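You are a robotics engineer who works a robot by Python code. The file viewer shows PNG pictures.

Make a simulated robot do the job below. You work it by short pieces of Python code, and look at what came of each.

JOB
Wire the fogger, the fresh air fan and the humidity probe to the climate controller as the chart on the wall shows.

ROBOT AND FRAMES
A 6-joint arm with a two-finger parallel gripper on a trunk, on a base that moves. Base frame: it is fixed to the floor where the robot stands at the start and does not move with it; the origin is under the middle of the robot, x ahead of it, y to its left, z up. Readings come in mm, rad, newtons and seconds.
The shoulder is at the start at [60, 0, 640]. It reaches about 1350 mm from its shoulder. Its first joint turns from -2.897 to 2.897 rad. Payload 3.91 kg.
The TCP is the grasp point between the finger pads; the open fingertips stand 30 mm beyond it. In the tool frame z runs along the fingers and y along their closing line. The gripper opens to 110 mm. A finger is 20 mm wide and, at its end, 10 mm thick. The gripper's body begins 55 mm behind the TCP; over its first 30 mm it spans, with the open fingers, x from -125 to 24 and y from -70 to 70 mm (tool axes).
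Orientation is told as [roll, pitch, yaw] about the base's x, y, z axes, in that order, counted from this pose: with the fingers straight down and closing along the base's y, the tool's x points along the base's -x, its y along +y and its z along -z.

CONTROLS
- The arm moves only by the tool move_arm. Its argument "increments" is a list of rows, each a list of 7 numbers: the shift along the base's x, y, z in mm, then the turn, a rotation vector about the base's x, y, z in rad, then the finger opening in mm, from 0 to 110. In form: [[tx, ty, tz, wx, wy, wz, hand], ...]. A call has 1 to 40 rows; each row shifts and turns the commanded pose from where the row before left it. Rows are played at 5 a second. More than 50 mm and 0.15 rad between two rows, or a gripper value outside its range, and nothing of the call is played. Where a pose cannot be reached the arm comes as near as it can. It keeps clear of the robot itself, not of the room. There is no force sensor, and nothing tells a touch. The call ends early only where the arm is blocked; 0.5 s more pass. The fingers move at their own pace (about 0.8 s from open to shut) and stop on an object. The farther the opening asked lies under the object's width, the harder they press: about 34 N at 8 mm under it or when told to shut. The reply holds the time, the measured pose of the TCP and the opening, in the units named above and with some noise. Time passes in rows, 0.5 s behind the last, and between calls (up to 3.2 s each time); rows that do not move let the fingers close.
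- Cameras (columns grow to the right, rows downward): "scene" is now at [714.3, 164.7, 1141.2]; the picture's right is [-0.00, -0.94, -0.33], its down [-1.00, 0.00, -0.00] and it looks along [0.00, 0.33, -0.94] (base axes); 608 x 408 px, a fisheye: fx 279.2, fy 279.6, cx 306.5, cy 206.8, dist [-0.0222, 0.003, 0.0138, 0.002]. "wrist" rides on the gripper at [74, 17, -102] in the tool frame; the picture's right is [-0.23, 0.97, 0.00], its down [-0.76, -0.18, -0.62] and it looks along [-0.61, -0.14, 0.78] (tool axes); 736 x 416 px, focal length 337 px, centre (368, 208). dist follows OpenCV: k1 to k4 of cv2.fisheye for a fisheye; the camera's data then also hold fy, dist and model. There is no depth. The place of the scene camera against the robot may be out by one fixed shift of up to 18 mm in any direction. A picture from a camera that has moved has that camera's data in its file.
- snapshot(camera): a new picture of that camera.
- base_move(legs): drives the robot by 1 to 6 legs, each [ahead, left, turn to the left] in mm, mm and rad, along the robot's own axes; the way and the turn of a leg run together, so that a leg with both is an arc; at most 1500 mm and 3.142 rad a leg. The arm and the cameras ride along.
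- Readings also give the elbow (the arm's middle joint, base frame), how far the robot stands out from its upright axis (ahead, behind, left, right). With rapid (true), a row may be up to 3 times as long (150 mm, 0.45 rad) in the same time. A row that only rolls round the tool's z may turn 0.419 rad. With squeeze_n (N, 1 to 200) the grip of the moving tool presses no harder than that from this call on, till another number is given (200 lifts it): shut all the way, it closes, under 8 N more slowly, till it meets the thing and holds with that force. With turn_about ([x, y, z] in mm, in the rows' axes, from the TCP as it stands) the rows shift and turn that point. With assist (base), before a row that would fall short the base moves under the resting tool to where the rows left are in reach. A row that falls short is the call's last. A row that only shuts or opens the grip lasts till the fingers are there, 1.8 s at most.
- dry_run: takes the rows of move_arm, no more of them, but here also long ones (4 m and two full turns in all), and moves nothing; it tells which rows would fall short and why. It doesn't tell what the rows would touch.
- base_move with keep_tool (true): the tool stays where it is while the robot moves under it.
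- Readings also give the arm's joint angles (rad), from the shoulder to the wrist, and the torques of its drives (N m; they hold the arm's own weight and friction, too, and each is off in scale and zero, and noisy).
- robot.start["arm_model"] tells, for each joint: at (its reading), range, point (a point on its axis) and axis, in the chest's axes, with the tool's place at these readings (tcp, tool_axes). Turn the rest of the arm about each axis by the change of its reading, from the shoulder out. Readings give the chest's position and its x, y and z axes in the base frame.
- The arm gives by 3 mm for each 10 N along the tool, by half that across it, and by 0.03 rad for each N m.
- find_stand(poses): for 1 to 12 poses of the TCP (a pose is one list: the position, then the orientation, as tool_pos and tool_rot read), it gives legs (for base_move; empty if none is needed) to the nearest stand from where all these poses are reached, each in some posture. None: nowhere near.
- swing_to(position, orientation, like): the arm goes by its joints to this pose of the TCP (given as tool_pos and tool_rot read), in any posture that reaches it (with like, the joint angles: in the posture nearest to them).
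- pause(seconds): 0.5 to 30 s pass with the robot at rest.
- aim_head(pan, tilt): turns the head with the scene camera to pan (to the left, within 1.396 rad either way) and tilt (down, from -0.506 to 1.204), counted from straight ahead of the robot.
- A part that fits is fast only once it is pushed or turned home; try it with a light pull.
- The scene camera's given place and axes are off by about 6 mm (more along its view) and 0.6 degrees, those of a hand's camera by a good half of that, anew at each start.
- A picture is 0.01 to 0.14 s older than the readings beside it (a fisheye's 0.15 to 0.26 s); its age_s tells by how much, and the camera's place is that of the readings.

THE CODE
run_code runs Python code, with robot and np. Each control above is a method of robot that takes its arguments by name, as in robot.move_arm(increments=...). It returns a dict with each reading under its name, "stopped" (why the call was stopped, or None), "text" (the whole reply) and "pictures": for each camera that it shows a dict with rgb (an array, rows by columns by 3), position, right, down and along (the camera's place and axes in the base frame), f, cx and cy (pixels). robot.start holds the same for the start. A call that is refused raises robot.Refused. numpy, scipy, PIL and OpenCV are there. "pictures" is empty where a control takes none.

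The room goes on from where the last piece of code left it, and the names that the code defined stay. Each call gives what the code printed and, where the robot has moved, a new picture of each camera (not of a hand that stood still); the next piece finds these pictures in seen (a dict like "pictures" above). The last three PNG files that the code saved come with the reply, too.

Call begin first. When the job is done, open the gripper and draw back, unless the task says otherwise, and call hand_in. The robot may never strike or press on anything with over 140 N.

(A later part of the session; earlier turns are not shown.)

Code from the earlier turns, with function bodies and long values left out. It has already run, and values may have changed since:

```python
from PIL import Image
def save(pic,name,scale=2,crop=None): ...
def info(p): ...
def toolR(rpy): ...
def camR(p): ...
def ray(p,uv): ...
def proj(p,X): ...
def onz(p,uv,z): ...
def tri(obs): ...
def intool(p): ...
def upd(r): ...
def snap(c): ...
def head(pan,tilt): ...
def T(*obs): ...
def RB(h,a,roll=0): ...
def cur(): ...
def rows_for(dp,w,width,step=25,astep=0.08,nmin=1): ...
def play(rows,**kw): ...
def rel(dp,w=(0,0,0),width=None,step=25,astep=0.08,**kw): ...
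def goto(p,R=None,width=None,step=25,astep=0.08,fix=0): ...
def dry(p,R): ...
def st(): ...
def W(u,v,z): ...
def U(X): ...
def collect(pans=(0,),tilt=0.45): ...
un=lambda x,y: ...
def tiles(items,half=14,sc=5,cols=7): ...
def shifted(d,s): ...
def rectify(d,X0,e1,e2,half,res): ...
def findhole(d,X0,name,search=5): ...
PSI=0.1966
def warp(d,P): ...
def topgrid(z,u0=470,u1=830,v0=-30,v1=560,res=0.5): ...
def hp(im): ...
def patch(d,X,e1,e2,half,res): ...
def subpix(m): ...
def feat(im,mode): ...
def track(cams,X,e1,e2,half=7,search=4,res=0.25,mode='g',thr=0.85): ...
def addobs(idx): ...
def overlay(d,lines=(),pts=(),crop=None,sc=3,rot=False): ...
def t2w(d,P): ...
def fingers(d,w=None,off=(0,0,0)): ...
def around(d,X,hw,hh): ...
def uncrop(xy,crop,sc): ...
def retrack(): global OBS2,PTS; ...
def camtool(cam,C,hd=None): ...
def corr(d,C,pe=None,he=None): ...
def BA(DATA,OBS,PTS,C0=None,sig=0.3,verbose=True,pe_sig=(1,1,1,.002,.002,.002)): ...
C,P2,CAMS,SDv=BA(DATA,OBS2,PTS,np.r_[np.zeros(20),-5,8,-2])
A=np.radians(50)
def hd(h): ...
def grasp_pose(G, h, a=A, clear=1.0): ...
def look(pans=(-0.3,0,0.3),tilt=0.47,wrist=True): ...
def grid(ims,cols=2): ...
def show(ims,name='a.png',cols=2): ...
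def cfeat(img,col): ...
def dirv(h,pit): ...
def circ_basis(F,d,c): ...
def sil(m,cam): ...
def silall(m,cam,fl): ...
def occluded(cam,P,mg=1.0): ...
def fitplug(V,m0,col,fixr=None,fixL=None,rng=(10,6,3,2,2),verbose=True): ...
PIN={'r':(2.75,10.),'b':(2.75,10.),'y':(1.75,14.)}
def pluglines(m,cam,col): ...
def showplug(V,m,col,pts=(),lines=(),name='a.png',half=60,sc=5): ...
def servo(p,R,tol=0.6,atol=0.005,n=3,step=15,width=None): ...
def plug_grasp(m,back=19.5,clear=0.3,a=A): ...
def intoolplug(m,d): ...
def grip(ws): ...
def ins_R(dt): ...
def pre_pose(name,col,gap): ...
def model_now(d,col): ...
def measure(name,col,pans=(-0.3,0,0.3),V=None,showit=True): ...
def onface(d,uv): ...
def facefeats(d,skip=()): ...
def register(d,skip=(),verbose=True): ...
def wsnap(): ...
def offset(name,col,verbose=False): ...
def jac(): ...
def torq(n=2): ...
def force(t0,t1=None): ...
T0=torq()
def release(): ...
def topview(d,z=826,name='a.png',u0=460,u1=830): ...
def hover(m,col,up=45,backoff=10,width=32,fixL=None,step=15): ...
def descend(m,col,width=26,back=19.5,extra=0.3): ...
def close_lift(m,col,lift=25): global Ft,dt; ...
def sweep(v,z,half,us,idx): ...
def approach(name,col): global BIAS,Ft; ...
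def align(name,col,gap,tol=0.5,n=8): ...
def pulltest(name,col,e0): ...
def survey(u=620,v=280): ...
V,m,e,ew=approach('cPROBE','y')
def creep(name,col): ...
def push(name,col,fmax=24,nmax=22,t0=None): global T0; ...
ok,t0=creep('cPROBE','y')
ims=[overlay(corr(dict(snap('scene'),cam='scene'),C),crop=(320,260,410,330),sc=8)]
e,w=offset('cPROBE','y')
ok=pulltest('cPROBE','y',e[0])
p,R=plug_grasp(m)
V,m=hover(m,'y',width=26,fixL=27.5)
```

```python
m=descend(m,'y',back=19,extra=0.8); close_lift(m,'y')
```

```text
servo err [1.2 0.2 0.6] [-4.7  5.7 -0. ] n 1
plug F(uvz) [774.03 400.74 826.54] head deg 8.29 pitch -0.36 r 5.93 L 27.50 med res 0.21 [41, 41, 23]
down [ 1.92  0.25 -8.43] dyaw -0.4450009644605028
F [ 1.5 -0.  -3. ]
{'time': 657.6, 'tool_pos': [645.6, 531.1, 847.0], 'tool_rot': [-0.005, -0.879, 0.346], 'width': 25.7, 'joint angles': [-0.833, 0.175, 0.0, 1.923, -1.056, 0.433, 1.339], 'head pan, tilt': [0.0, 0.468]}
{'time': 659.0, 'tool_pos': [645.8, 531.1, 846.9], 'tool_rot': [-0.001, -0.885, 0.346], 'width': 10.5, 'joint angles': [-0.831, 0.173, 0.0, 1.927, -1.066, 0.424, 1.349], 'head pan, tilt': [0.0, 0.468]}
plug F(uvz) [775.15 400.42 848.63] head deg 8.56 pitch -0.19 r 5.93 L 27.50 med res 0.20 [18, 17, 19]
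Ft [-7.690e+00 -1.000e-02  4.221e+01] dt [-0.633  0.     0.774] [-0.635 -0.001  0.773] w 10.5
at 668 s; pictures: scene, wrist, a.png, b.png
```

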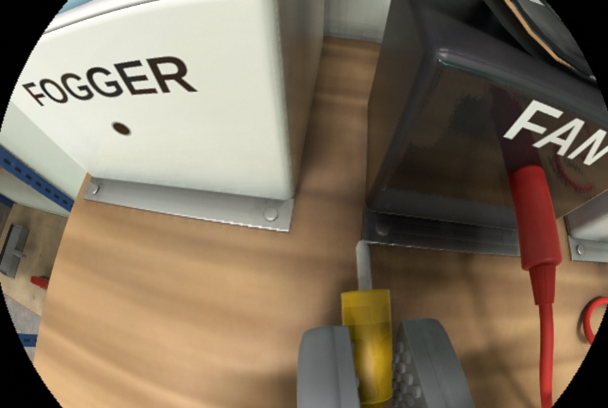

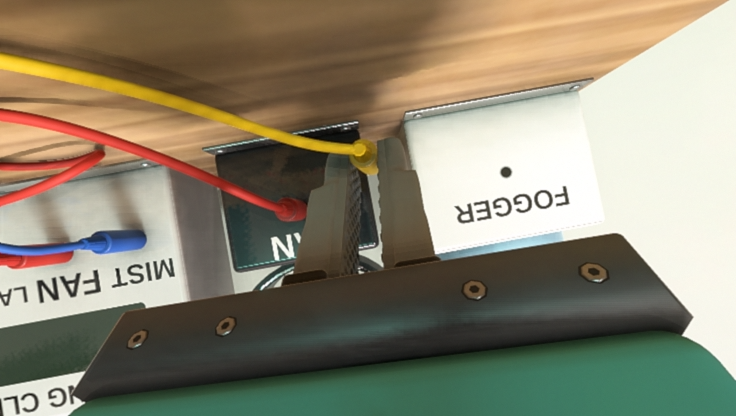

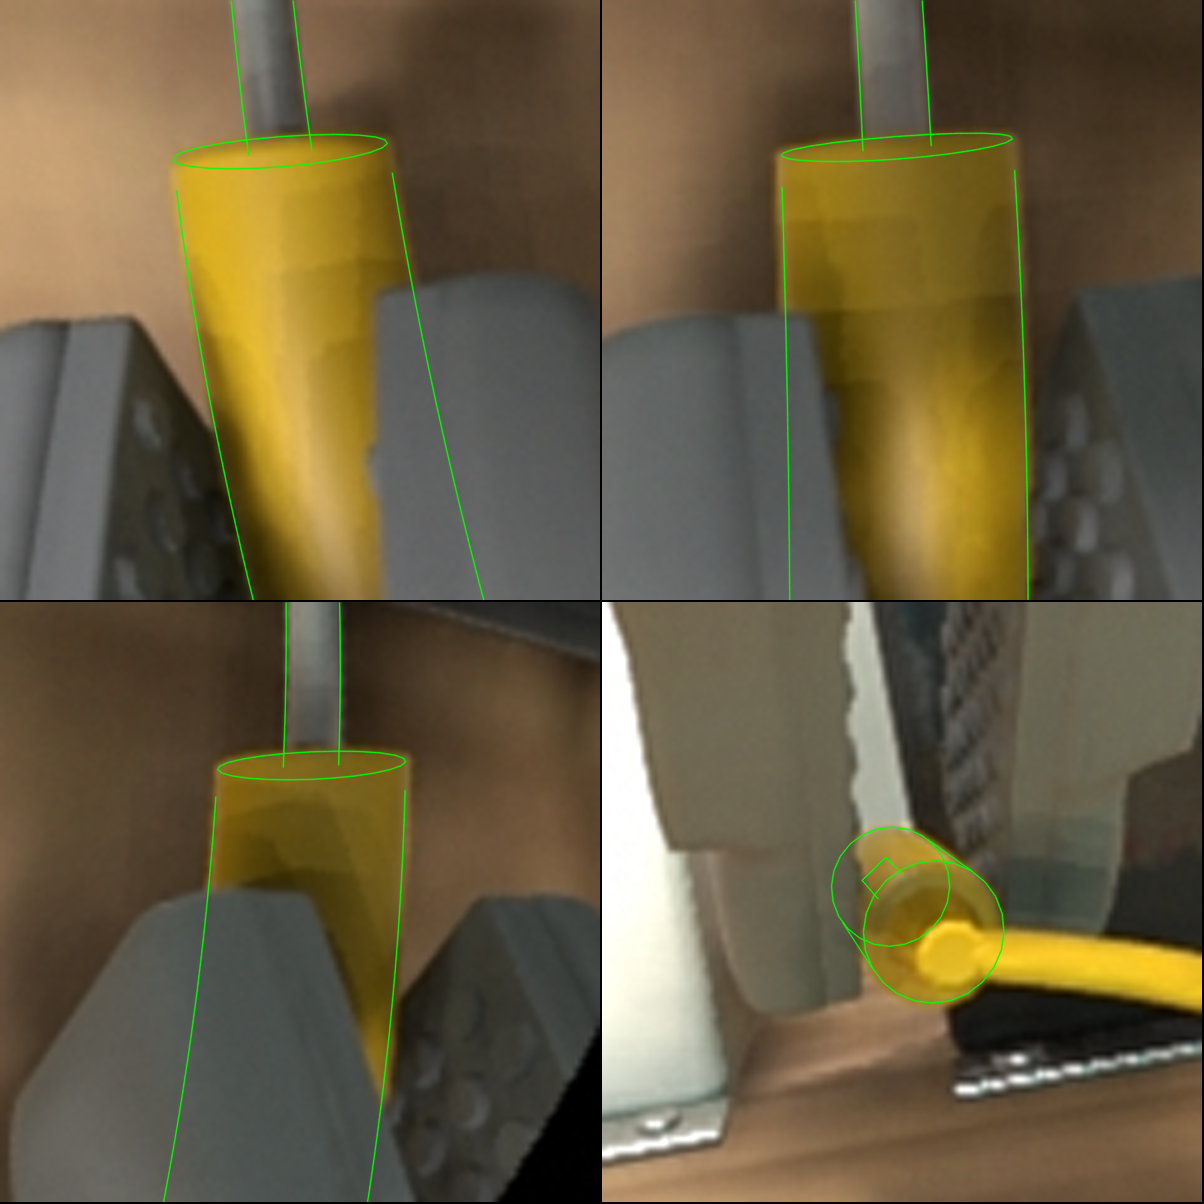

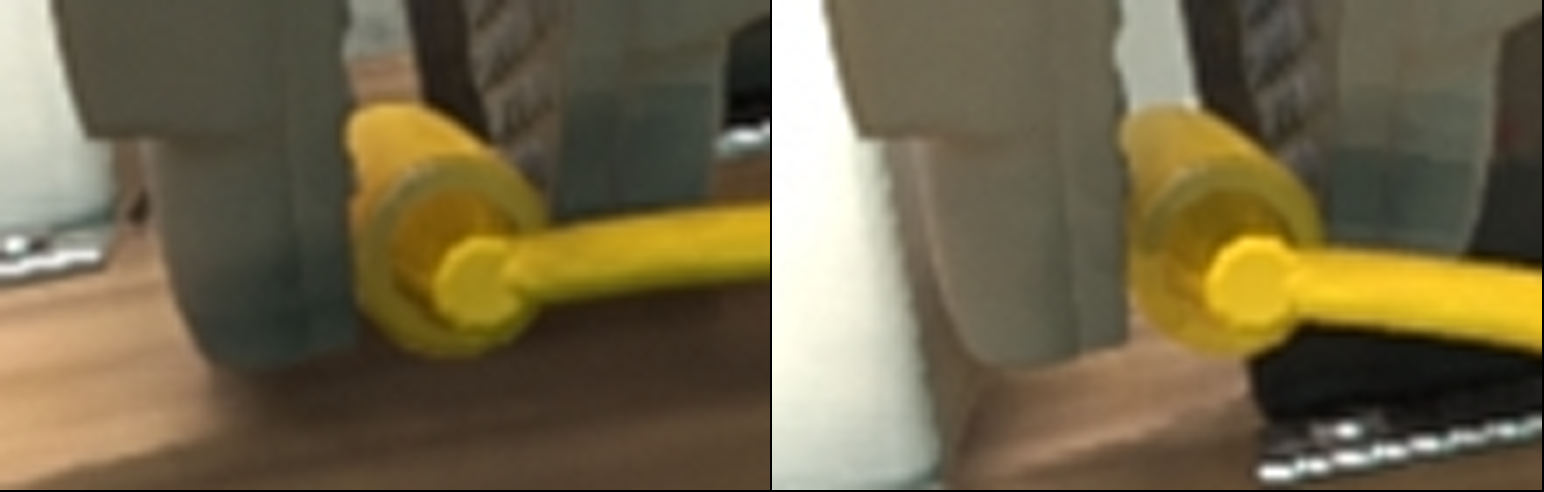

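```python
rel(W(-30,3,50),step=12)
goto(W(670,390,990),RB(PSI,A),step=15)
goto(W(620,250,1090),RB(PSI,A),step=15); a1=snap('scene')
goto(W(580,80,1070),RB(PSI,A),step=15); a2=snap('scene')
goto(W(590,70,960),RB(PSI,A),step=12); a3=snap('scene')
goto(W(670,50,920),RB(PSI,A),step=12); st(); a4=snap('scene')
show([a['rgb'] for a in (a1,a2,a3,a4)],'b.png')
V,m,e,ew=approach('PROBE','y')
```

```text
{'time': 684.5, 'tool_pos': [646.3, 180.9, 921.5], 'tool_rot': [0.003, -0.872, 0.202], 'width': 10.5, 'joint angles': [-0.332, -0.187, 0.0, 2.168, -0.328, 0.307, 0.398], 'head pan, tilt': [0.0, 0.468]}
servo err [-1.3  0.1 -0.8] [-0.6  2.   1.8] n 1
{'time': 688.8, 'tool_pos': [711.0, 190.2, 884.8], 'tool_rot': [0.001, -0.887, 0.194], 'width': 10.5, 'joint angles': [-0.312, -0.056, 0.0, 2.119, -0.442, 0.215, 0.506], 'head pan, tilt': [0.0, 0.468]}
plug F(uvz) [771.94  47.69 864.48] head deg -0.20 pitch 0.60 r 5.92 L 27.50 med res 0.19 [20, 20, 19]
hole [809.72  46.98 864.02] vs map [ 0.07 -0.8   0.77] [array([-0.,  0.]), array([0., 0.]), array([0., 0.])] [0.99, 0.99, 0.98]
hole - tip (u,v,z) [23.78 -0.66 -0.55]  expected head -0.10 pitch 0.11 F tool [-7.93  0.1  41.89]
reg ['cLAMP', 'f6', 'f7', 'f8', 'f9', 'f10', 'f11', 'f16', 'f23'] res 0.06 [-0.32  0.7  -0.35] [0.2 0.7 0.2]
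wrist-based [24.05 -0.6  -0.88] head-based [23.78 -0.66 -0.55]
at 695 s; pictures: scene, wrist, b.png, a.png
```

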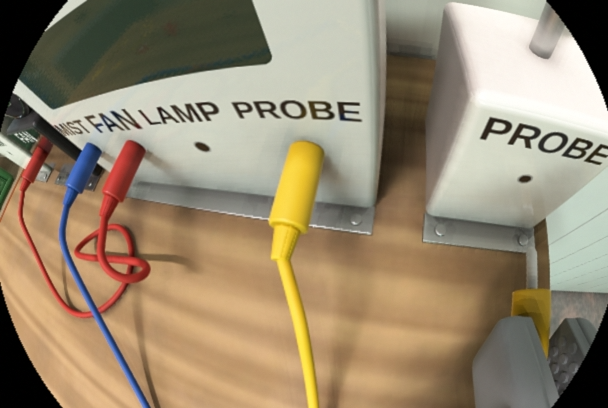

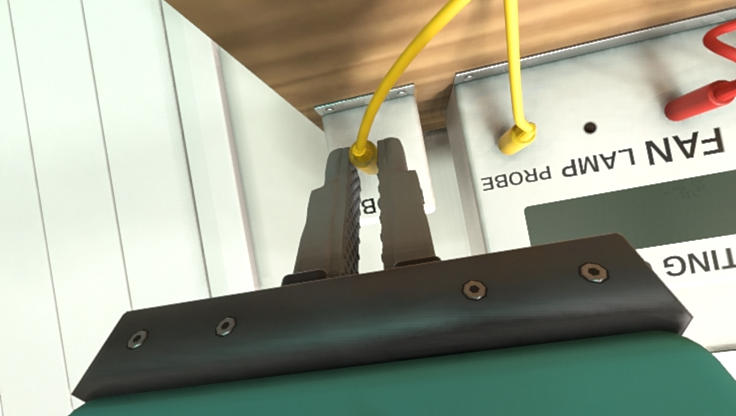

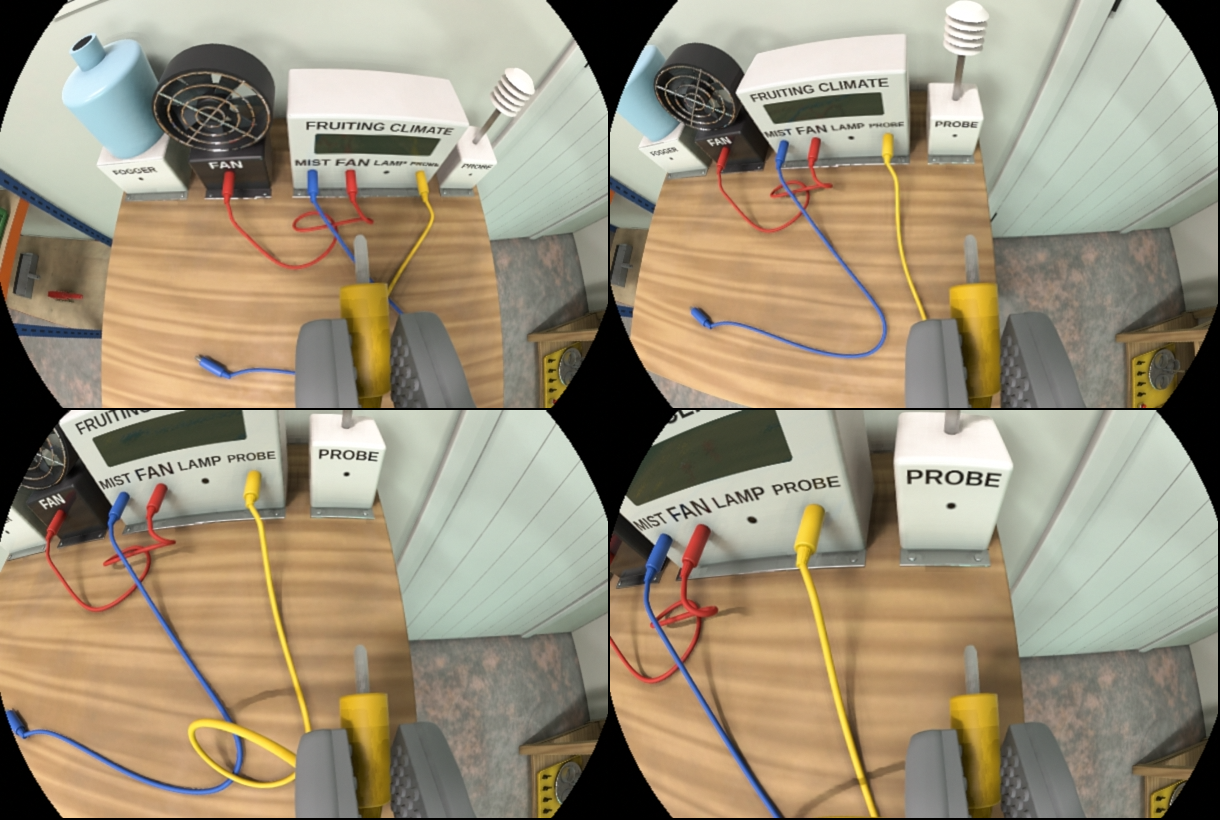

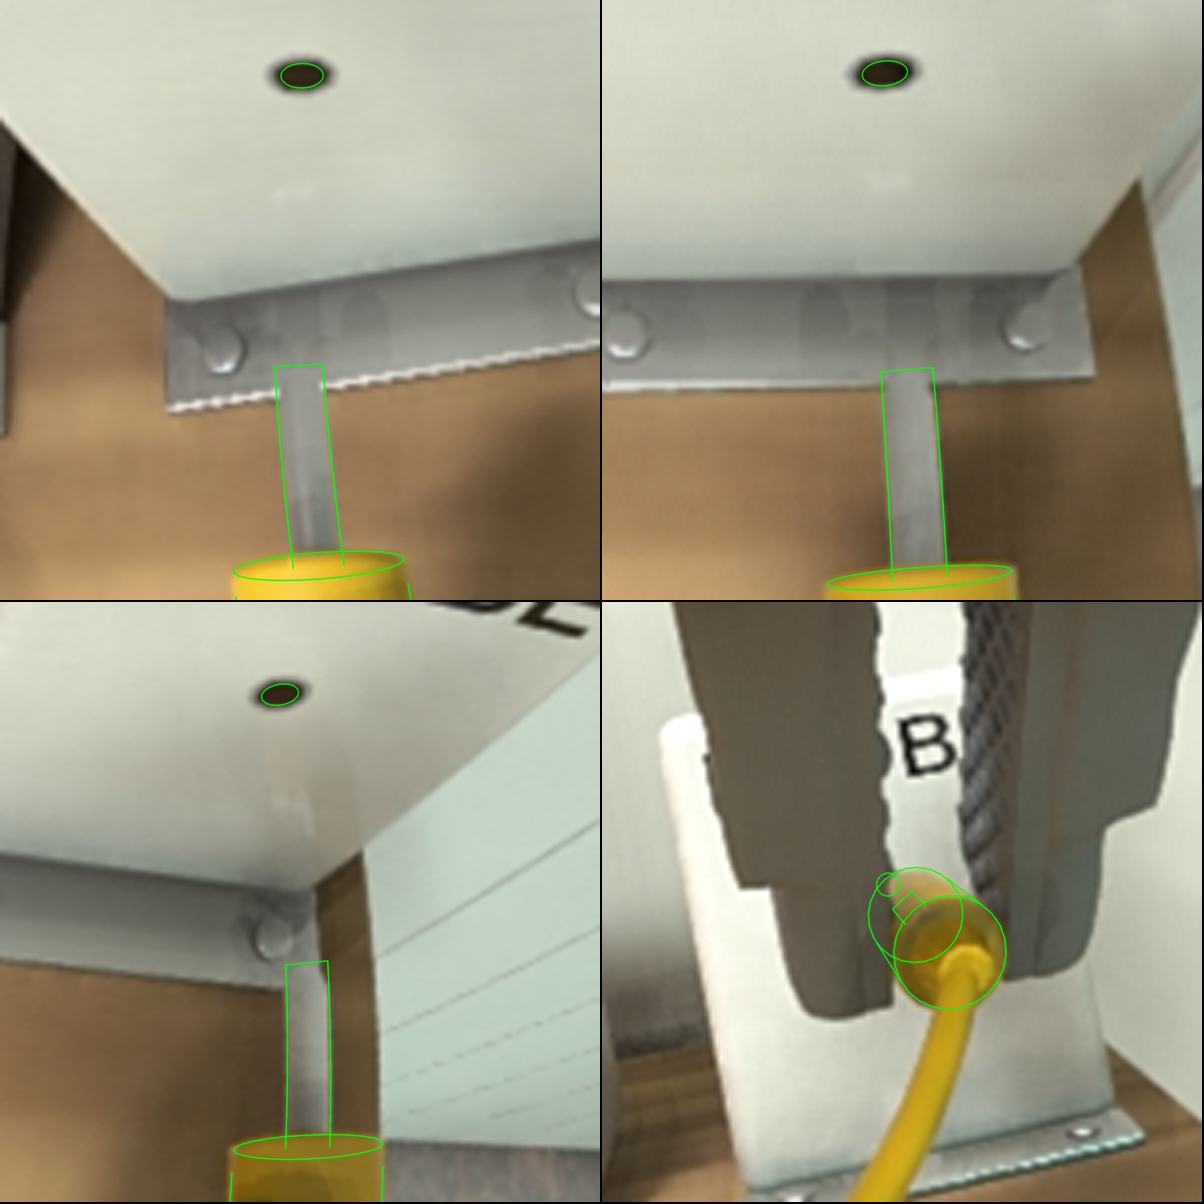

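```python
BIAS=np.array([0,-0.2,0.2])
head(0,0.47)
rel(W(ew[0]-5,ew[1],ew[2]),step=4)
e=align('PROBE','y',2.0)
ok,t0=creep('PROBE','y'); print(ok)
if ok: e,F_=push('PROBE','y',t0=t0)
```

```text
e [4.89 1.17 0.37] axis deg [-0.14  0.12] tq [0.52, -23.2, 0.72, -19.54, -0.05, -0.88, -0.07] w 10.5
  e [ 1.83 -0.11 -0.31] axis deg [-0.12  0.13] tq [0.69, -22.96, 0.32, -19.55, -0.1, -0.85, -0.08] w 10.5
  e [ 1.84 -0.07 -0.24] axis deg [-0.12  0.14] tq [0.28, -23.47, 1.08, -19.08, 0.05, -1.06, -0.08] w 10.5
  e [ 1.92  1.23 -0.3 ] axis deg [-0.12  0.12] tq [0.75, -23.21, 1.18, -19.75, 0.02, -0.91, 0.07] w 10.5
  e [ 1.8  -0.04  0.03] axis deg [-0.11  0.12] tq [0.46, -23.16, 0.15, -19.66, -0.21, -0.92, -0.02] w 10.5
  e [ 0.87 -0.25  0.32] axis deg [-0.12  0.13] tq [0.95, -23.53, 0.56, -20.11, -0.08, -0.93, -0.04] w 10.5
  e [ 0.05  0.55 -0.26] axis deg [-0.13  0.13] tq [0.14, -23.93, 0.72, -19.08, -0.11, -0.94, 0.0] w 10.5
  e [-0.03  0.28  0.14] axis deg [-0.13  0.13] tq [0.44, -23.41, 0.42, -19.59, -0.06, -0.92, -0.03] w 10.5
  e [-1.82 -0.15 -0.06] axis deg [-0.12  0.13] tq [0.51, -23.7, 0.87, -19.76, -0.07, -0.95, -0.09] w 10.5
True
  e [-3.06 -0.04 -0.44] axis deg [-0.21  0.13] tq [0.38, -23.52, -0.03, -19.26, 0.03, -0.9, 0.1] w 10.5
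   cmd 2 F [-0.8  0.3  0.5]
  e [-3.97 -0.02 -0.41] axis deg [-0.23  0.13] tq [-0.32, -22.28, 0.42, -19.46, -0.07, -1.15, 0.05] w 10.5
   cmd 4 F [ 1.6  1.1 -0.4]
  e [-4.7  -0.09 -0.36] axis deg [-0.2  -0.09] tq [-0.03, -22.33, 1.04, -20.97, -0.17, -1.31, -0.01] w 10.5
   cmd 6 F [3.1 0.2 0.4]
  e [-7.89 -0.11 -0.37] axis deg [-0.18  0.02] tq [-0.61, -21.69, 0.33, -20.06, -0.14, -1.49, 0.02] w 10.5
   cmd 8 F [ 3.9  1.6 -0.6]
  e [-8.71 -0.07 -0.49] axis deg [-0.24 -0.16] tq [0.15, -20.77, 0.94, -21.29, -0.05, -1.77, 0.02] w 10.5
   cmd 10 F [ 6.9  1.1 -0.7]
  e [-9.7  -0.14 -0.38] axis deg [-0.15 -0.38] tq [0.62, -21.33, 0.71, -21.66, -0.05, -2.08, -0.13] w 10.5
   cmd 12 F [ 7.6  1.2 -0.1]
  e [-12.19  -0.09  -0.37] axis deg [-0.43 -0.32] tq [-0.93, -21.69, 0.54, -22.58, -0.19, -2.29, -0.02] w 10.5
   cmd 14 F [7.8 2.2 0.7]
  e [-14.    -0.11  -0.37] axis deg [-0.22 -0.38] tq [0.23, -22.58, 0.37, -23.36, -0.11, -2.37, -0.06] w 10.5
   cmd 15.5 F [7.7 1.2 1.9]
  e [-14.04  -0.12  -0.36] axis deg [-0.31 -0.5 ] tq [-1.08, -20.08, 0.56, -23.66, -0.07, -2.73, 0.06] w 10.5
   cmd 17.0 F [11.7  2.9 -0. ]
  e [-14.07  -0.12  -0.37] axis deg [-0.22 -0.39] tq [-0.29, -19.69, 0.38, -23.08, -0.02, -2.9, -0.07] w 10.5
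   cmd 18.5 F [12.9  3.  -0.7]
  e [-14.34  -0.2   -0.2 ] axis deg [-0.13 -0.5 ] tq [0.97, -19.53, 0.21, -24.72, -0.26, -3.33, 0.01] w 10.5
   cmd 20.0 F [16.4  1.2  0. ]
  e [-14.29  -0.16  -0.09] axis deg [-0.12 -0.84] tq [1.63, -19.42, 1.19, -26.85, -0.31, -3.86, -0.04] w 10.5
   cmd 21.5 F [19.6  0.4  1. ]
  e [-15.32  -0.12   0.05] axis deg [-0.13 -1.06] tq [3.36, -18.42, 0.62, -27.98, -0.33, -4.41, -0.02] w 10.5
   cmd 23.0 F [24.2 -0.8  0.8]
force limit
at 722 s; pictures: scene, wrist, a.png
```

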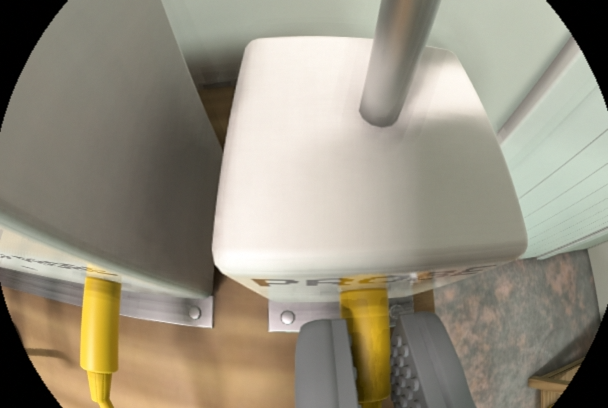

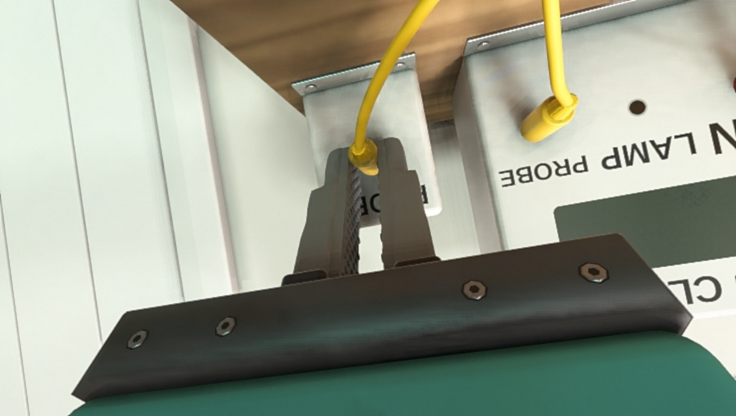

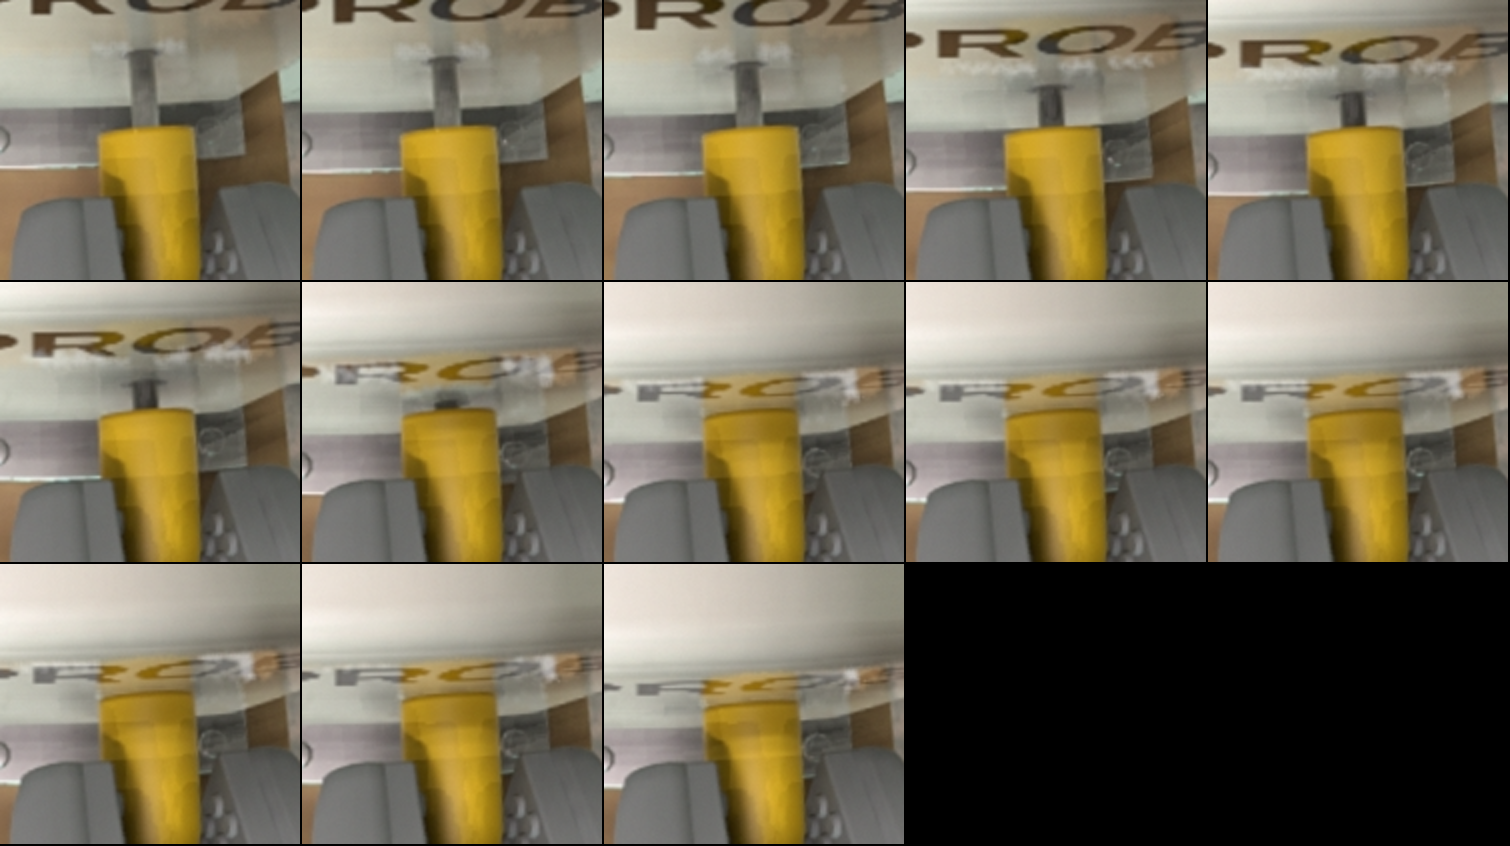

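```python
ims=[overlay(corr(dict(snap('scene'),cam='scene'),C),crop=(320,260,410,330),sc=8)]
rel(W(-2,0,0),step=1)
ok=pulltest('PROBE','y',e[0]); print(ok)
ims.append(overlay(corr(dict(snap('scene'),cam='scene'),C),crop=(320,260,410,330),sc=8))
show(ims,'b.png')
if ok:
    release(); V=survey(600,260)
```

```text
e [-15.13  -0.07  -0.03] axis deg [-0.14 -0.38] tq [1.39, -22.76, 1.05, -20.65, -0.17, -1.75, -0.04] w 10.5
   F [ 4.6 -0.2  0.7]
  e [-14.83   0.04  -0.17] axis deg [-0.29 -0.09] tq [0.5, -25.02, 0.93, -19.14, -0.14, -1.03, 0.0] w 10.5
   F [-1.1  0.4  0.5]
came out
  e [-15.07  -0.02  -0.14] axis deg [-0.22 -0.22] tq [0.36, -20.32, -0.11, -20.7, -0.09, -1.85, 0.04] w 10.5
   F [ 7.7  1.2 -1.4]
False
at 730 s; pictures: scene, wrist, b.png
```

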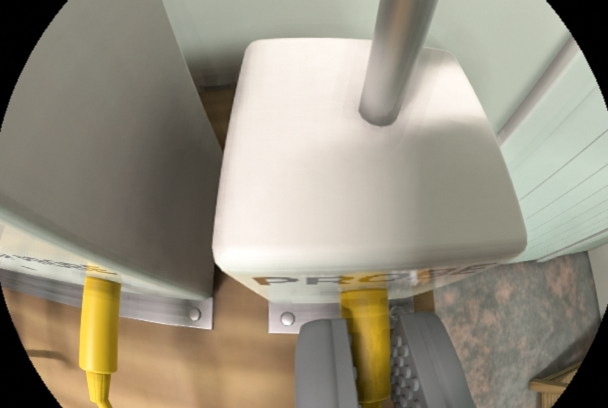

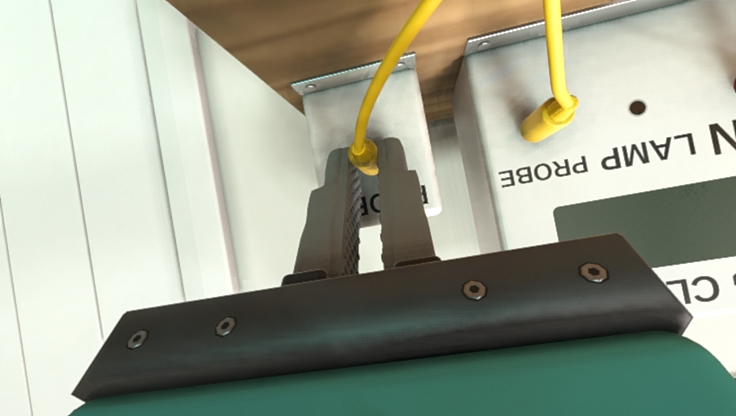

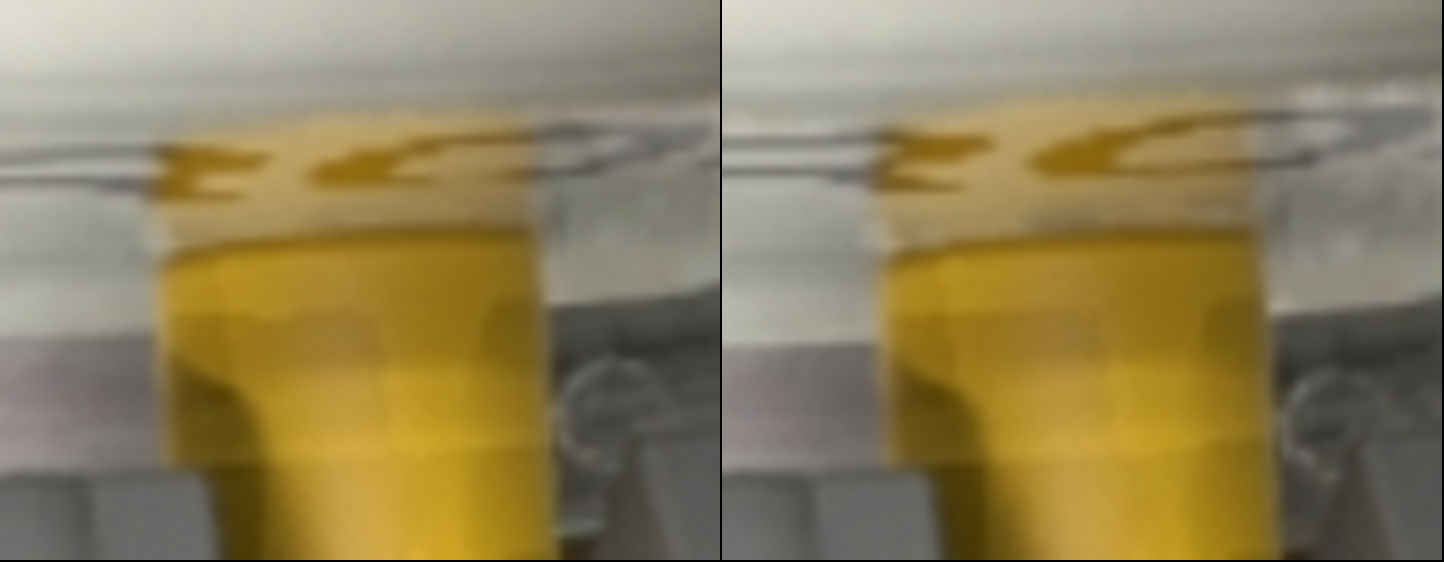

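```python
def gapimg(): return overlay(corr(dict(snap('scene'),cam='scene'),C),crop=(320,260,410,330),sc=6)
ims=[gapimg()]
rel(W(-2,0,0),step=1)
for i in range(4):
    rel(W(-1.2,0,0),step=1); e2,w=offset('PROBE','y'); F_=force(T0,torq()); print('   F',np.round(F_,1)); ims.append(gapimg())
    if F_[0]<-3: break
rel(W(4,0,0),step=1); e2,w=offset('PROBE','y'); print('   F',np.round(force(T0,torq()),1)); ims.append(gapimg())
show(ims,cols=3)
```

```text
e [-14.92  -0.    -0.16] axis deg [-0.24  0.08] tq [0.12, -24.52, 0.88, -18.43, 0.3, -0.75, -0.16] w 10.5
   F [-2.7  0.   0.7]
  e [-15.13  -0.06  -0.16] axis deg [-0.2   0.19] tq [-0.3, -25.08, 0.65, -17.32, 0.07, -0.2, -0.12] w 10.5
   F [-5.5  0.5  0.2]
  e [-15.31  -0.14  -0.02] axis deg [-0.14 -0.21] tq [-0.12, -23.02, 0.26, -20.1, -0.03, -1.63, 0.0] w 10.5
   F [3.1 1.  1.3]
at 737 s; pictures: scene, wrist, a.png
```

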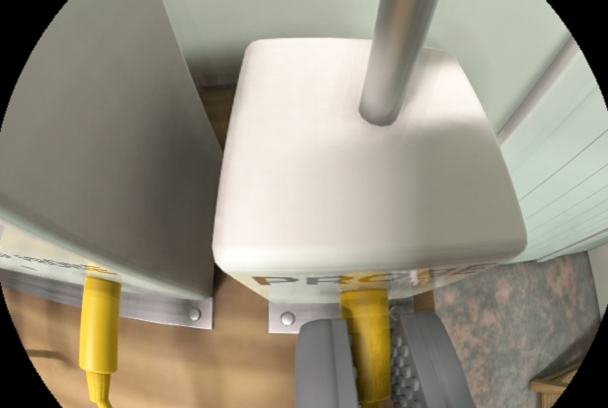

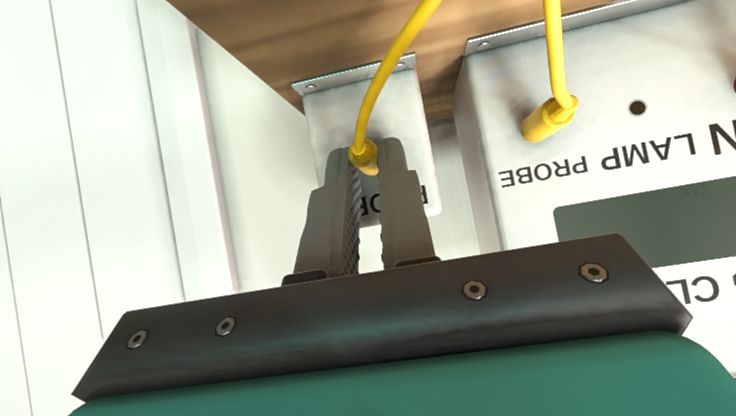

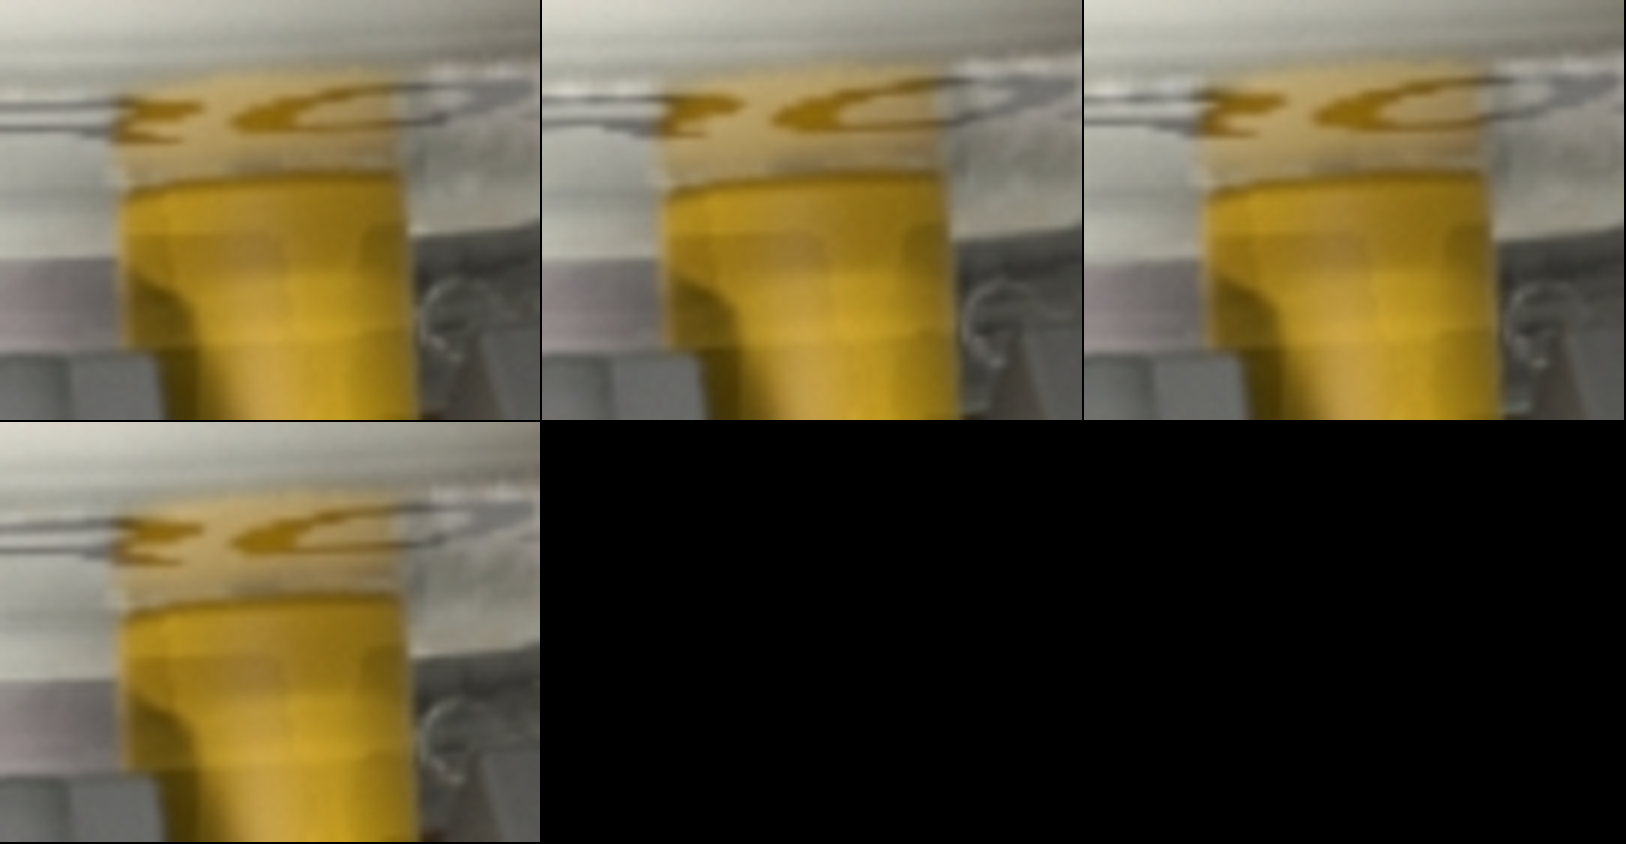

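```python
release(); V=survey(590,270)
```

```text
at 750 s; pictures: scene, wrist, a.png
```

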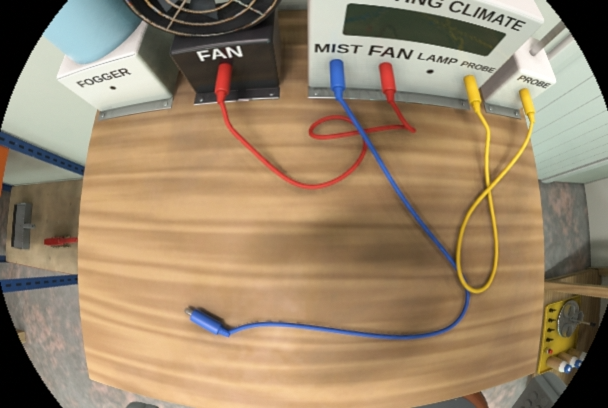

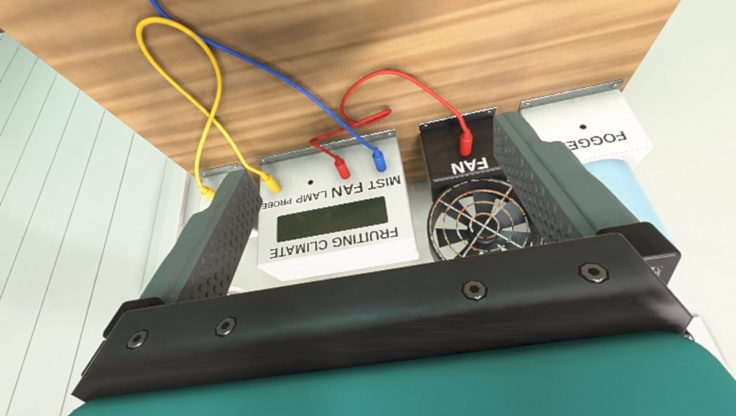

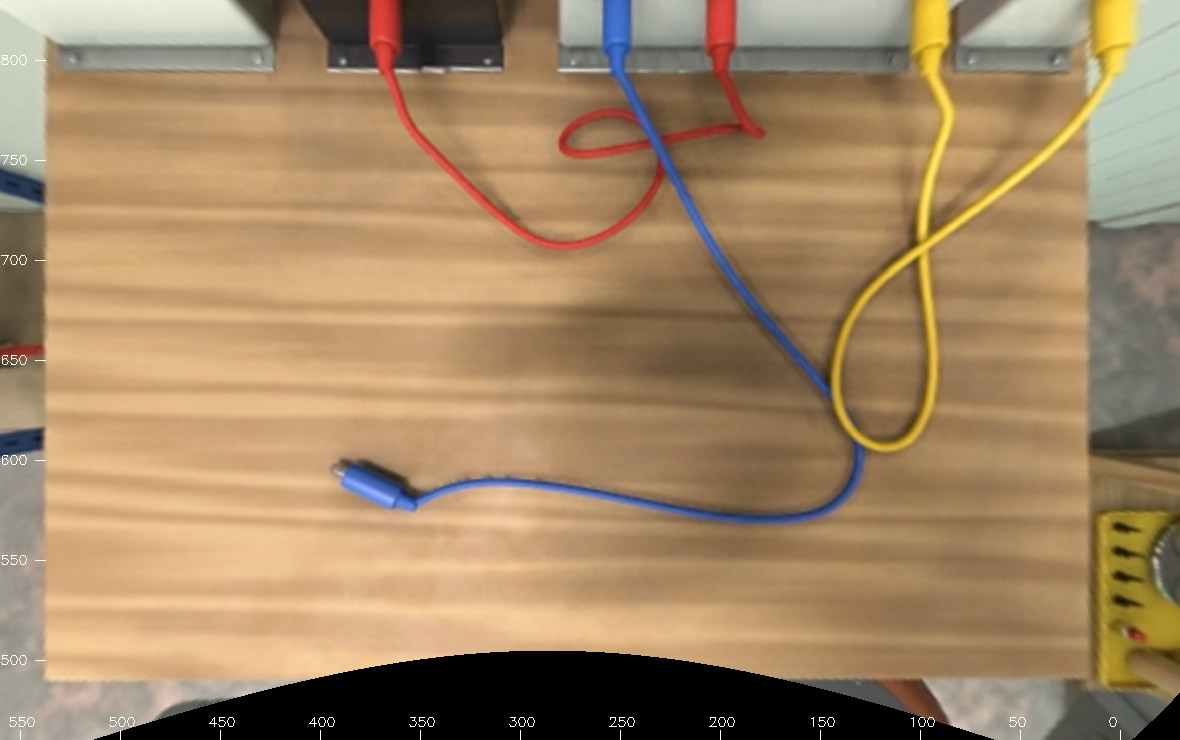

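```python
head(0,0.47)
m=np.r_[W(593,387,826.0),PSI+np.radians(64),0,6.0,27.6]
p,R=plug_grasp(m); print(dry(p,R)); goto(p+[0,0,100]-10*hd(m[3]),R,step=20,width=30); st()
V,m=hover(m,'b',width=30,fixL=27.6); st()
assert abs(m[2]-826)<2 and abs(m[5]-6)<0.3
m=descend(m,'b',extra=0.5); close_lift(m,'b')
```

```text
every row is in reach
{'time': 755.0, 'tool_pos': [492.8, 450.9, 946.3], 'tool_rot': [-0.009, -0.867, 1.316], 'width': 29.7, 'joint angles': [-0.653, -0.138, 0.0, 2.075, 0.876, 0.646, -1.23], 'head pan, tilt': [0.0, 0.471]}
plug F(uvz) [593.52 385.82 826.61] head deg 65.00 pitch 0.96 r 5.94 L 27.60 med res 0.19 [36, 41, 28]
{'time': 762.4, 'tool_pos': [495.3, 449.4, 891.7], 'tool_rot': [-0.004, -0.872, 1.321], 'width': 29.7, 'joint angles': [-0.644, -0.103, 0.0, 2.149, 1.016, 0.595, -1.403], 'head pan, tilt': [0.3, 0.471]}
servo err [-1.3 -0.7 -1.4] [ 3.3 -1.5  0.1] n 1
plug F(uvz) [594.89 387.08 826.4 ] head deg 65.00 pitch -0.67 r 6.02 L 27.60 med res 0.19 [31, 31, 24]
down [  0.08   0.6  -10.15] dyaw 0.001648327962402234
F [-0.4 -0.2  0.7]
{'time': 773.2, 'tool_pos': [497.0, 459.1, 846.9], 'tool_rot': [0.0, -0.869, 1.331], 'width': 26.1, 'joint angles': [-0.656, -0.052, 0.0, 2.187, 1.127, 0.553, -1.536], 'head pan, tilt': [0.002, 0.471]}
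{'time': 775.2, 'tool_pos': [497.0, 459.3, 847.1], 'tool_rot': [0.003, -0.866, 1.333], 'width': 11.3, 'joint angles': [-0.654, -0.051, 0.0, 2.183, 1.121, 0.564, -1.534], 'head pan, tilt': [0.002, 0.471]}
plug F(uvz) [594.16 386.55 850.62] head deg 64.19 pitch -2.09 r 6.09 L 27.60 med res 0.22 [20, 13, 17]
Ft [-6.32 -1.08 41.34] dt [-0.648  0.     0.762] [-0.62  -0.018  0.785] w 11.3
at 784 s; pictures: scene, wrist, a.png, b.png
```

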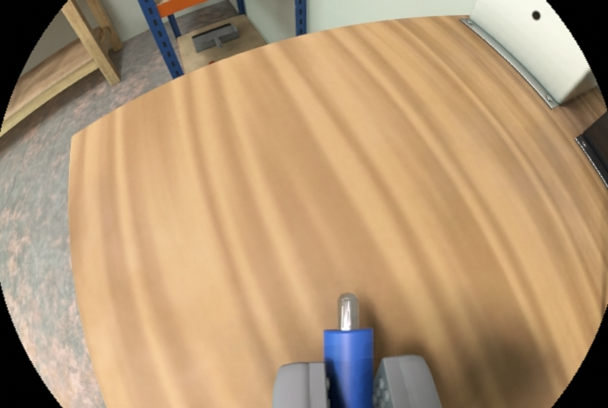

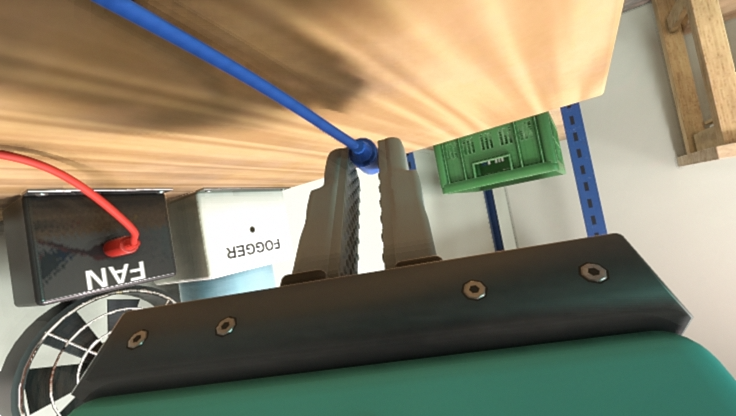

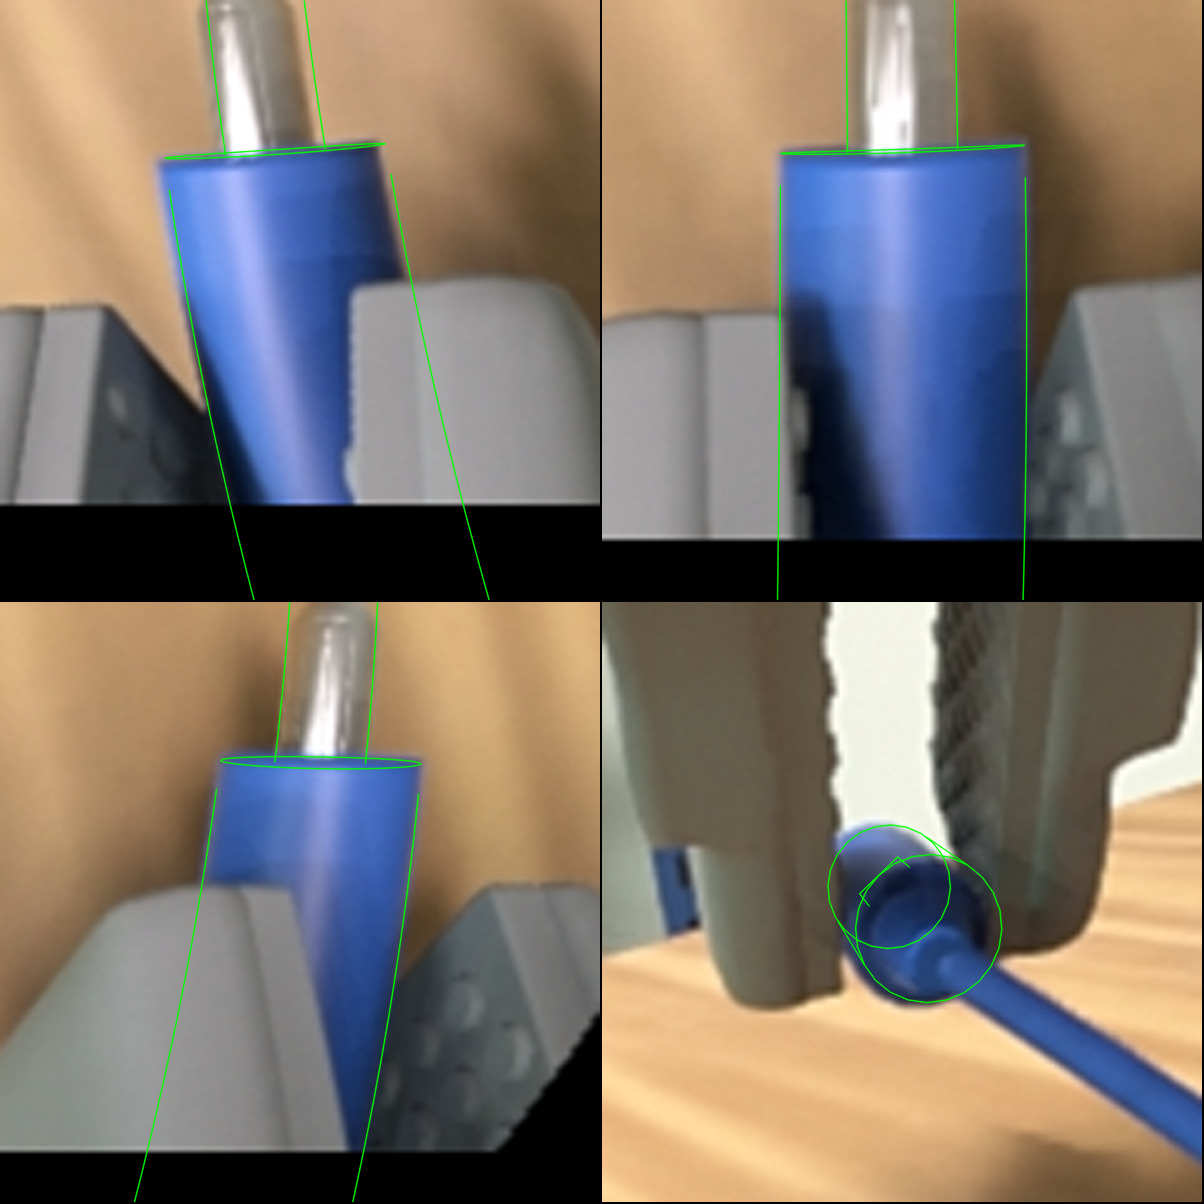

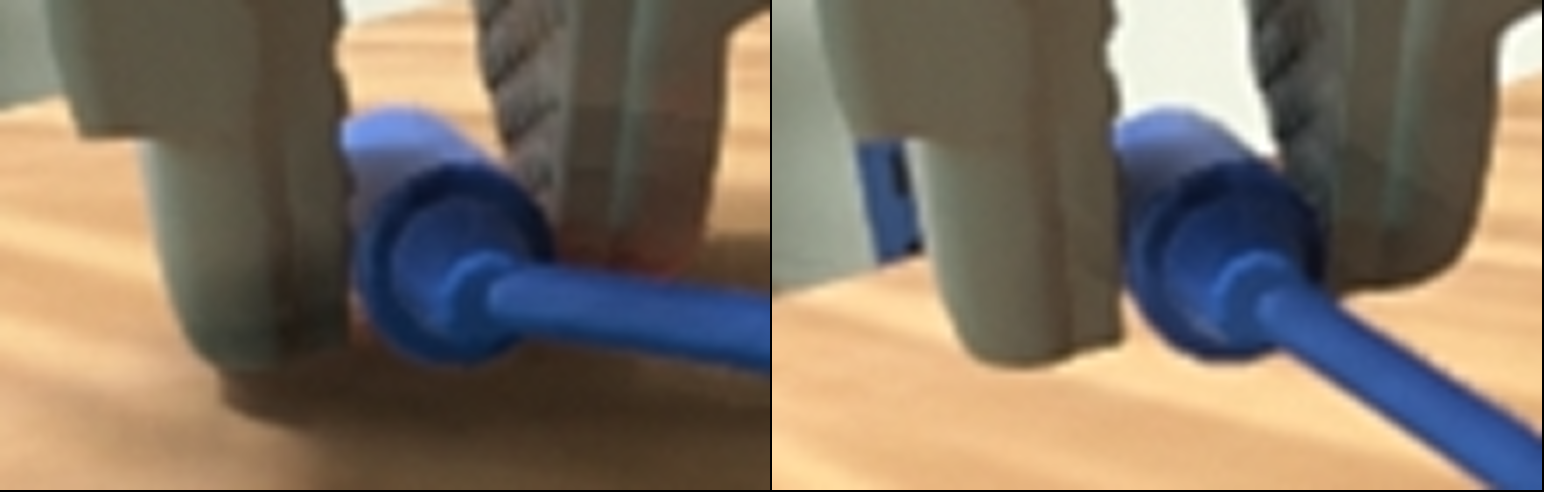

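```python
Ft=np.array([-7.0,0,41.0])
goto(W(600,470,915),RB(PSI+0.7,A),step=12)
goto(W(670,481,915),RB(PSI,A),step=12); st()
head(-0.9,0.3); upd(robot.pause(seconds=0.5)); a=snap('scene'); head(0,0.47); Image.fromarray(a['rgb']).save('b.png')
V,m,e,ew=approach('FOG','b')
```

```text
{'time': 789.6, 'tool_pos': [561.5, 602.1, 914.9], 'tool_rot': [-0.003, -0.87, 0.196], 'width': 11.4, 'joint angles': [-1.028, 0.164, 0.0, 1.799, -0.962, 0.763, 1.417], 'head pan, tilt': [0.0, 0.471]}
servo err [ 0.  -0.2 -0.9] [ 3.9 -5.   0.2] n 1
{'time': 797.7, 'tool_pos': [631.0, 615.8, 885.9], 'tool_rot': [-0.006, -0.861, 0.201], 'width': 11.4, 'joint angles': [-0.951, 0.258, 0.0, 1.728, -0.955, 0.695, 1.374], 'head pan, tilt': [-0.002, 0.469]}
plug F(uvz) [774.66 480.57 864.53] head deg -0.26 pitch 0.55 r 6.04 L 27.60 med res 0.10 [16, 18, 18]
hole [809.82 480.56 864.13] vs map [0.38 0.05 0.4 ] [array([-0. , -0.1]), array([0. , 0.1]), array([-0. ,  0.1])] [0.99, 0.99, 0.99]
hole - tip (u,v,z) [25.67  0.03 -0.42]  expected head -0.01 pitch -0.29 F tool [-6.940e+00 -2.000e-02  4.087e+01]
reg ['f2', 'f3', 'f4', 'f5', 'f14', 'f15', 'f20', 'f21'] res 0.03 [-0.98 -0.34 -0.17] [ 0.3 -0.  -0.8]
wrist-based [26.27  0.3  -0.58] head-based [25.67  0.03 -0.42]
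at 803 s; pictures: scene, wrist, b.png, a.png
```

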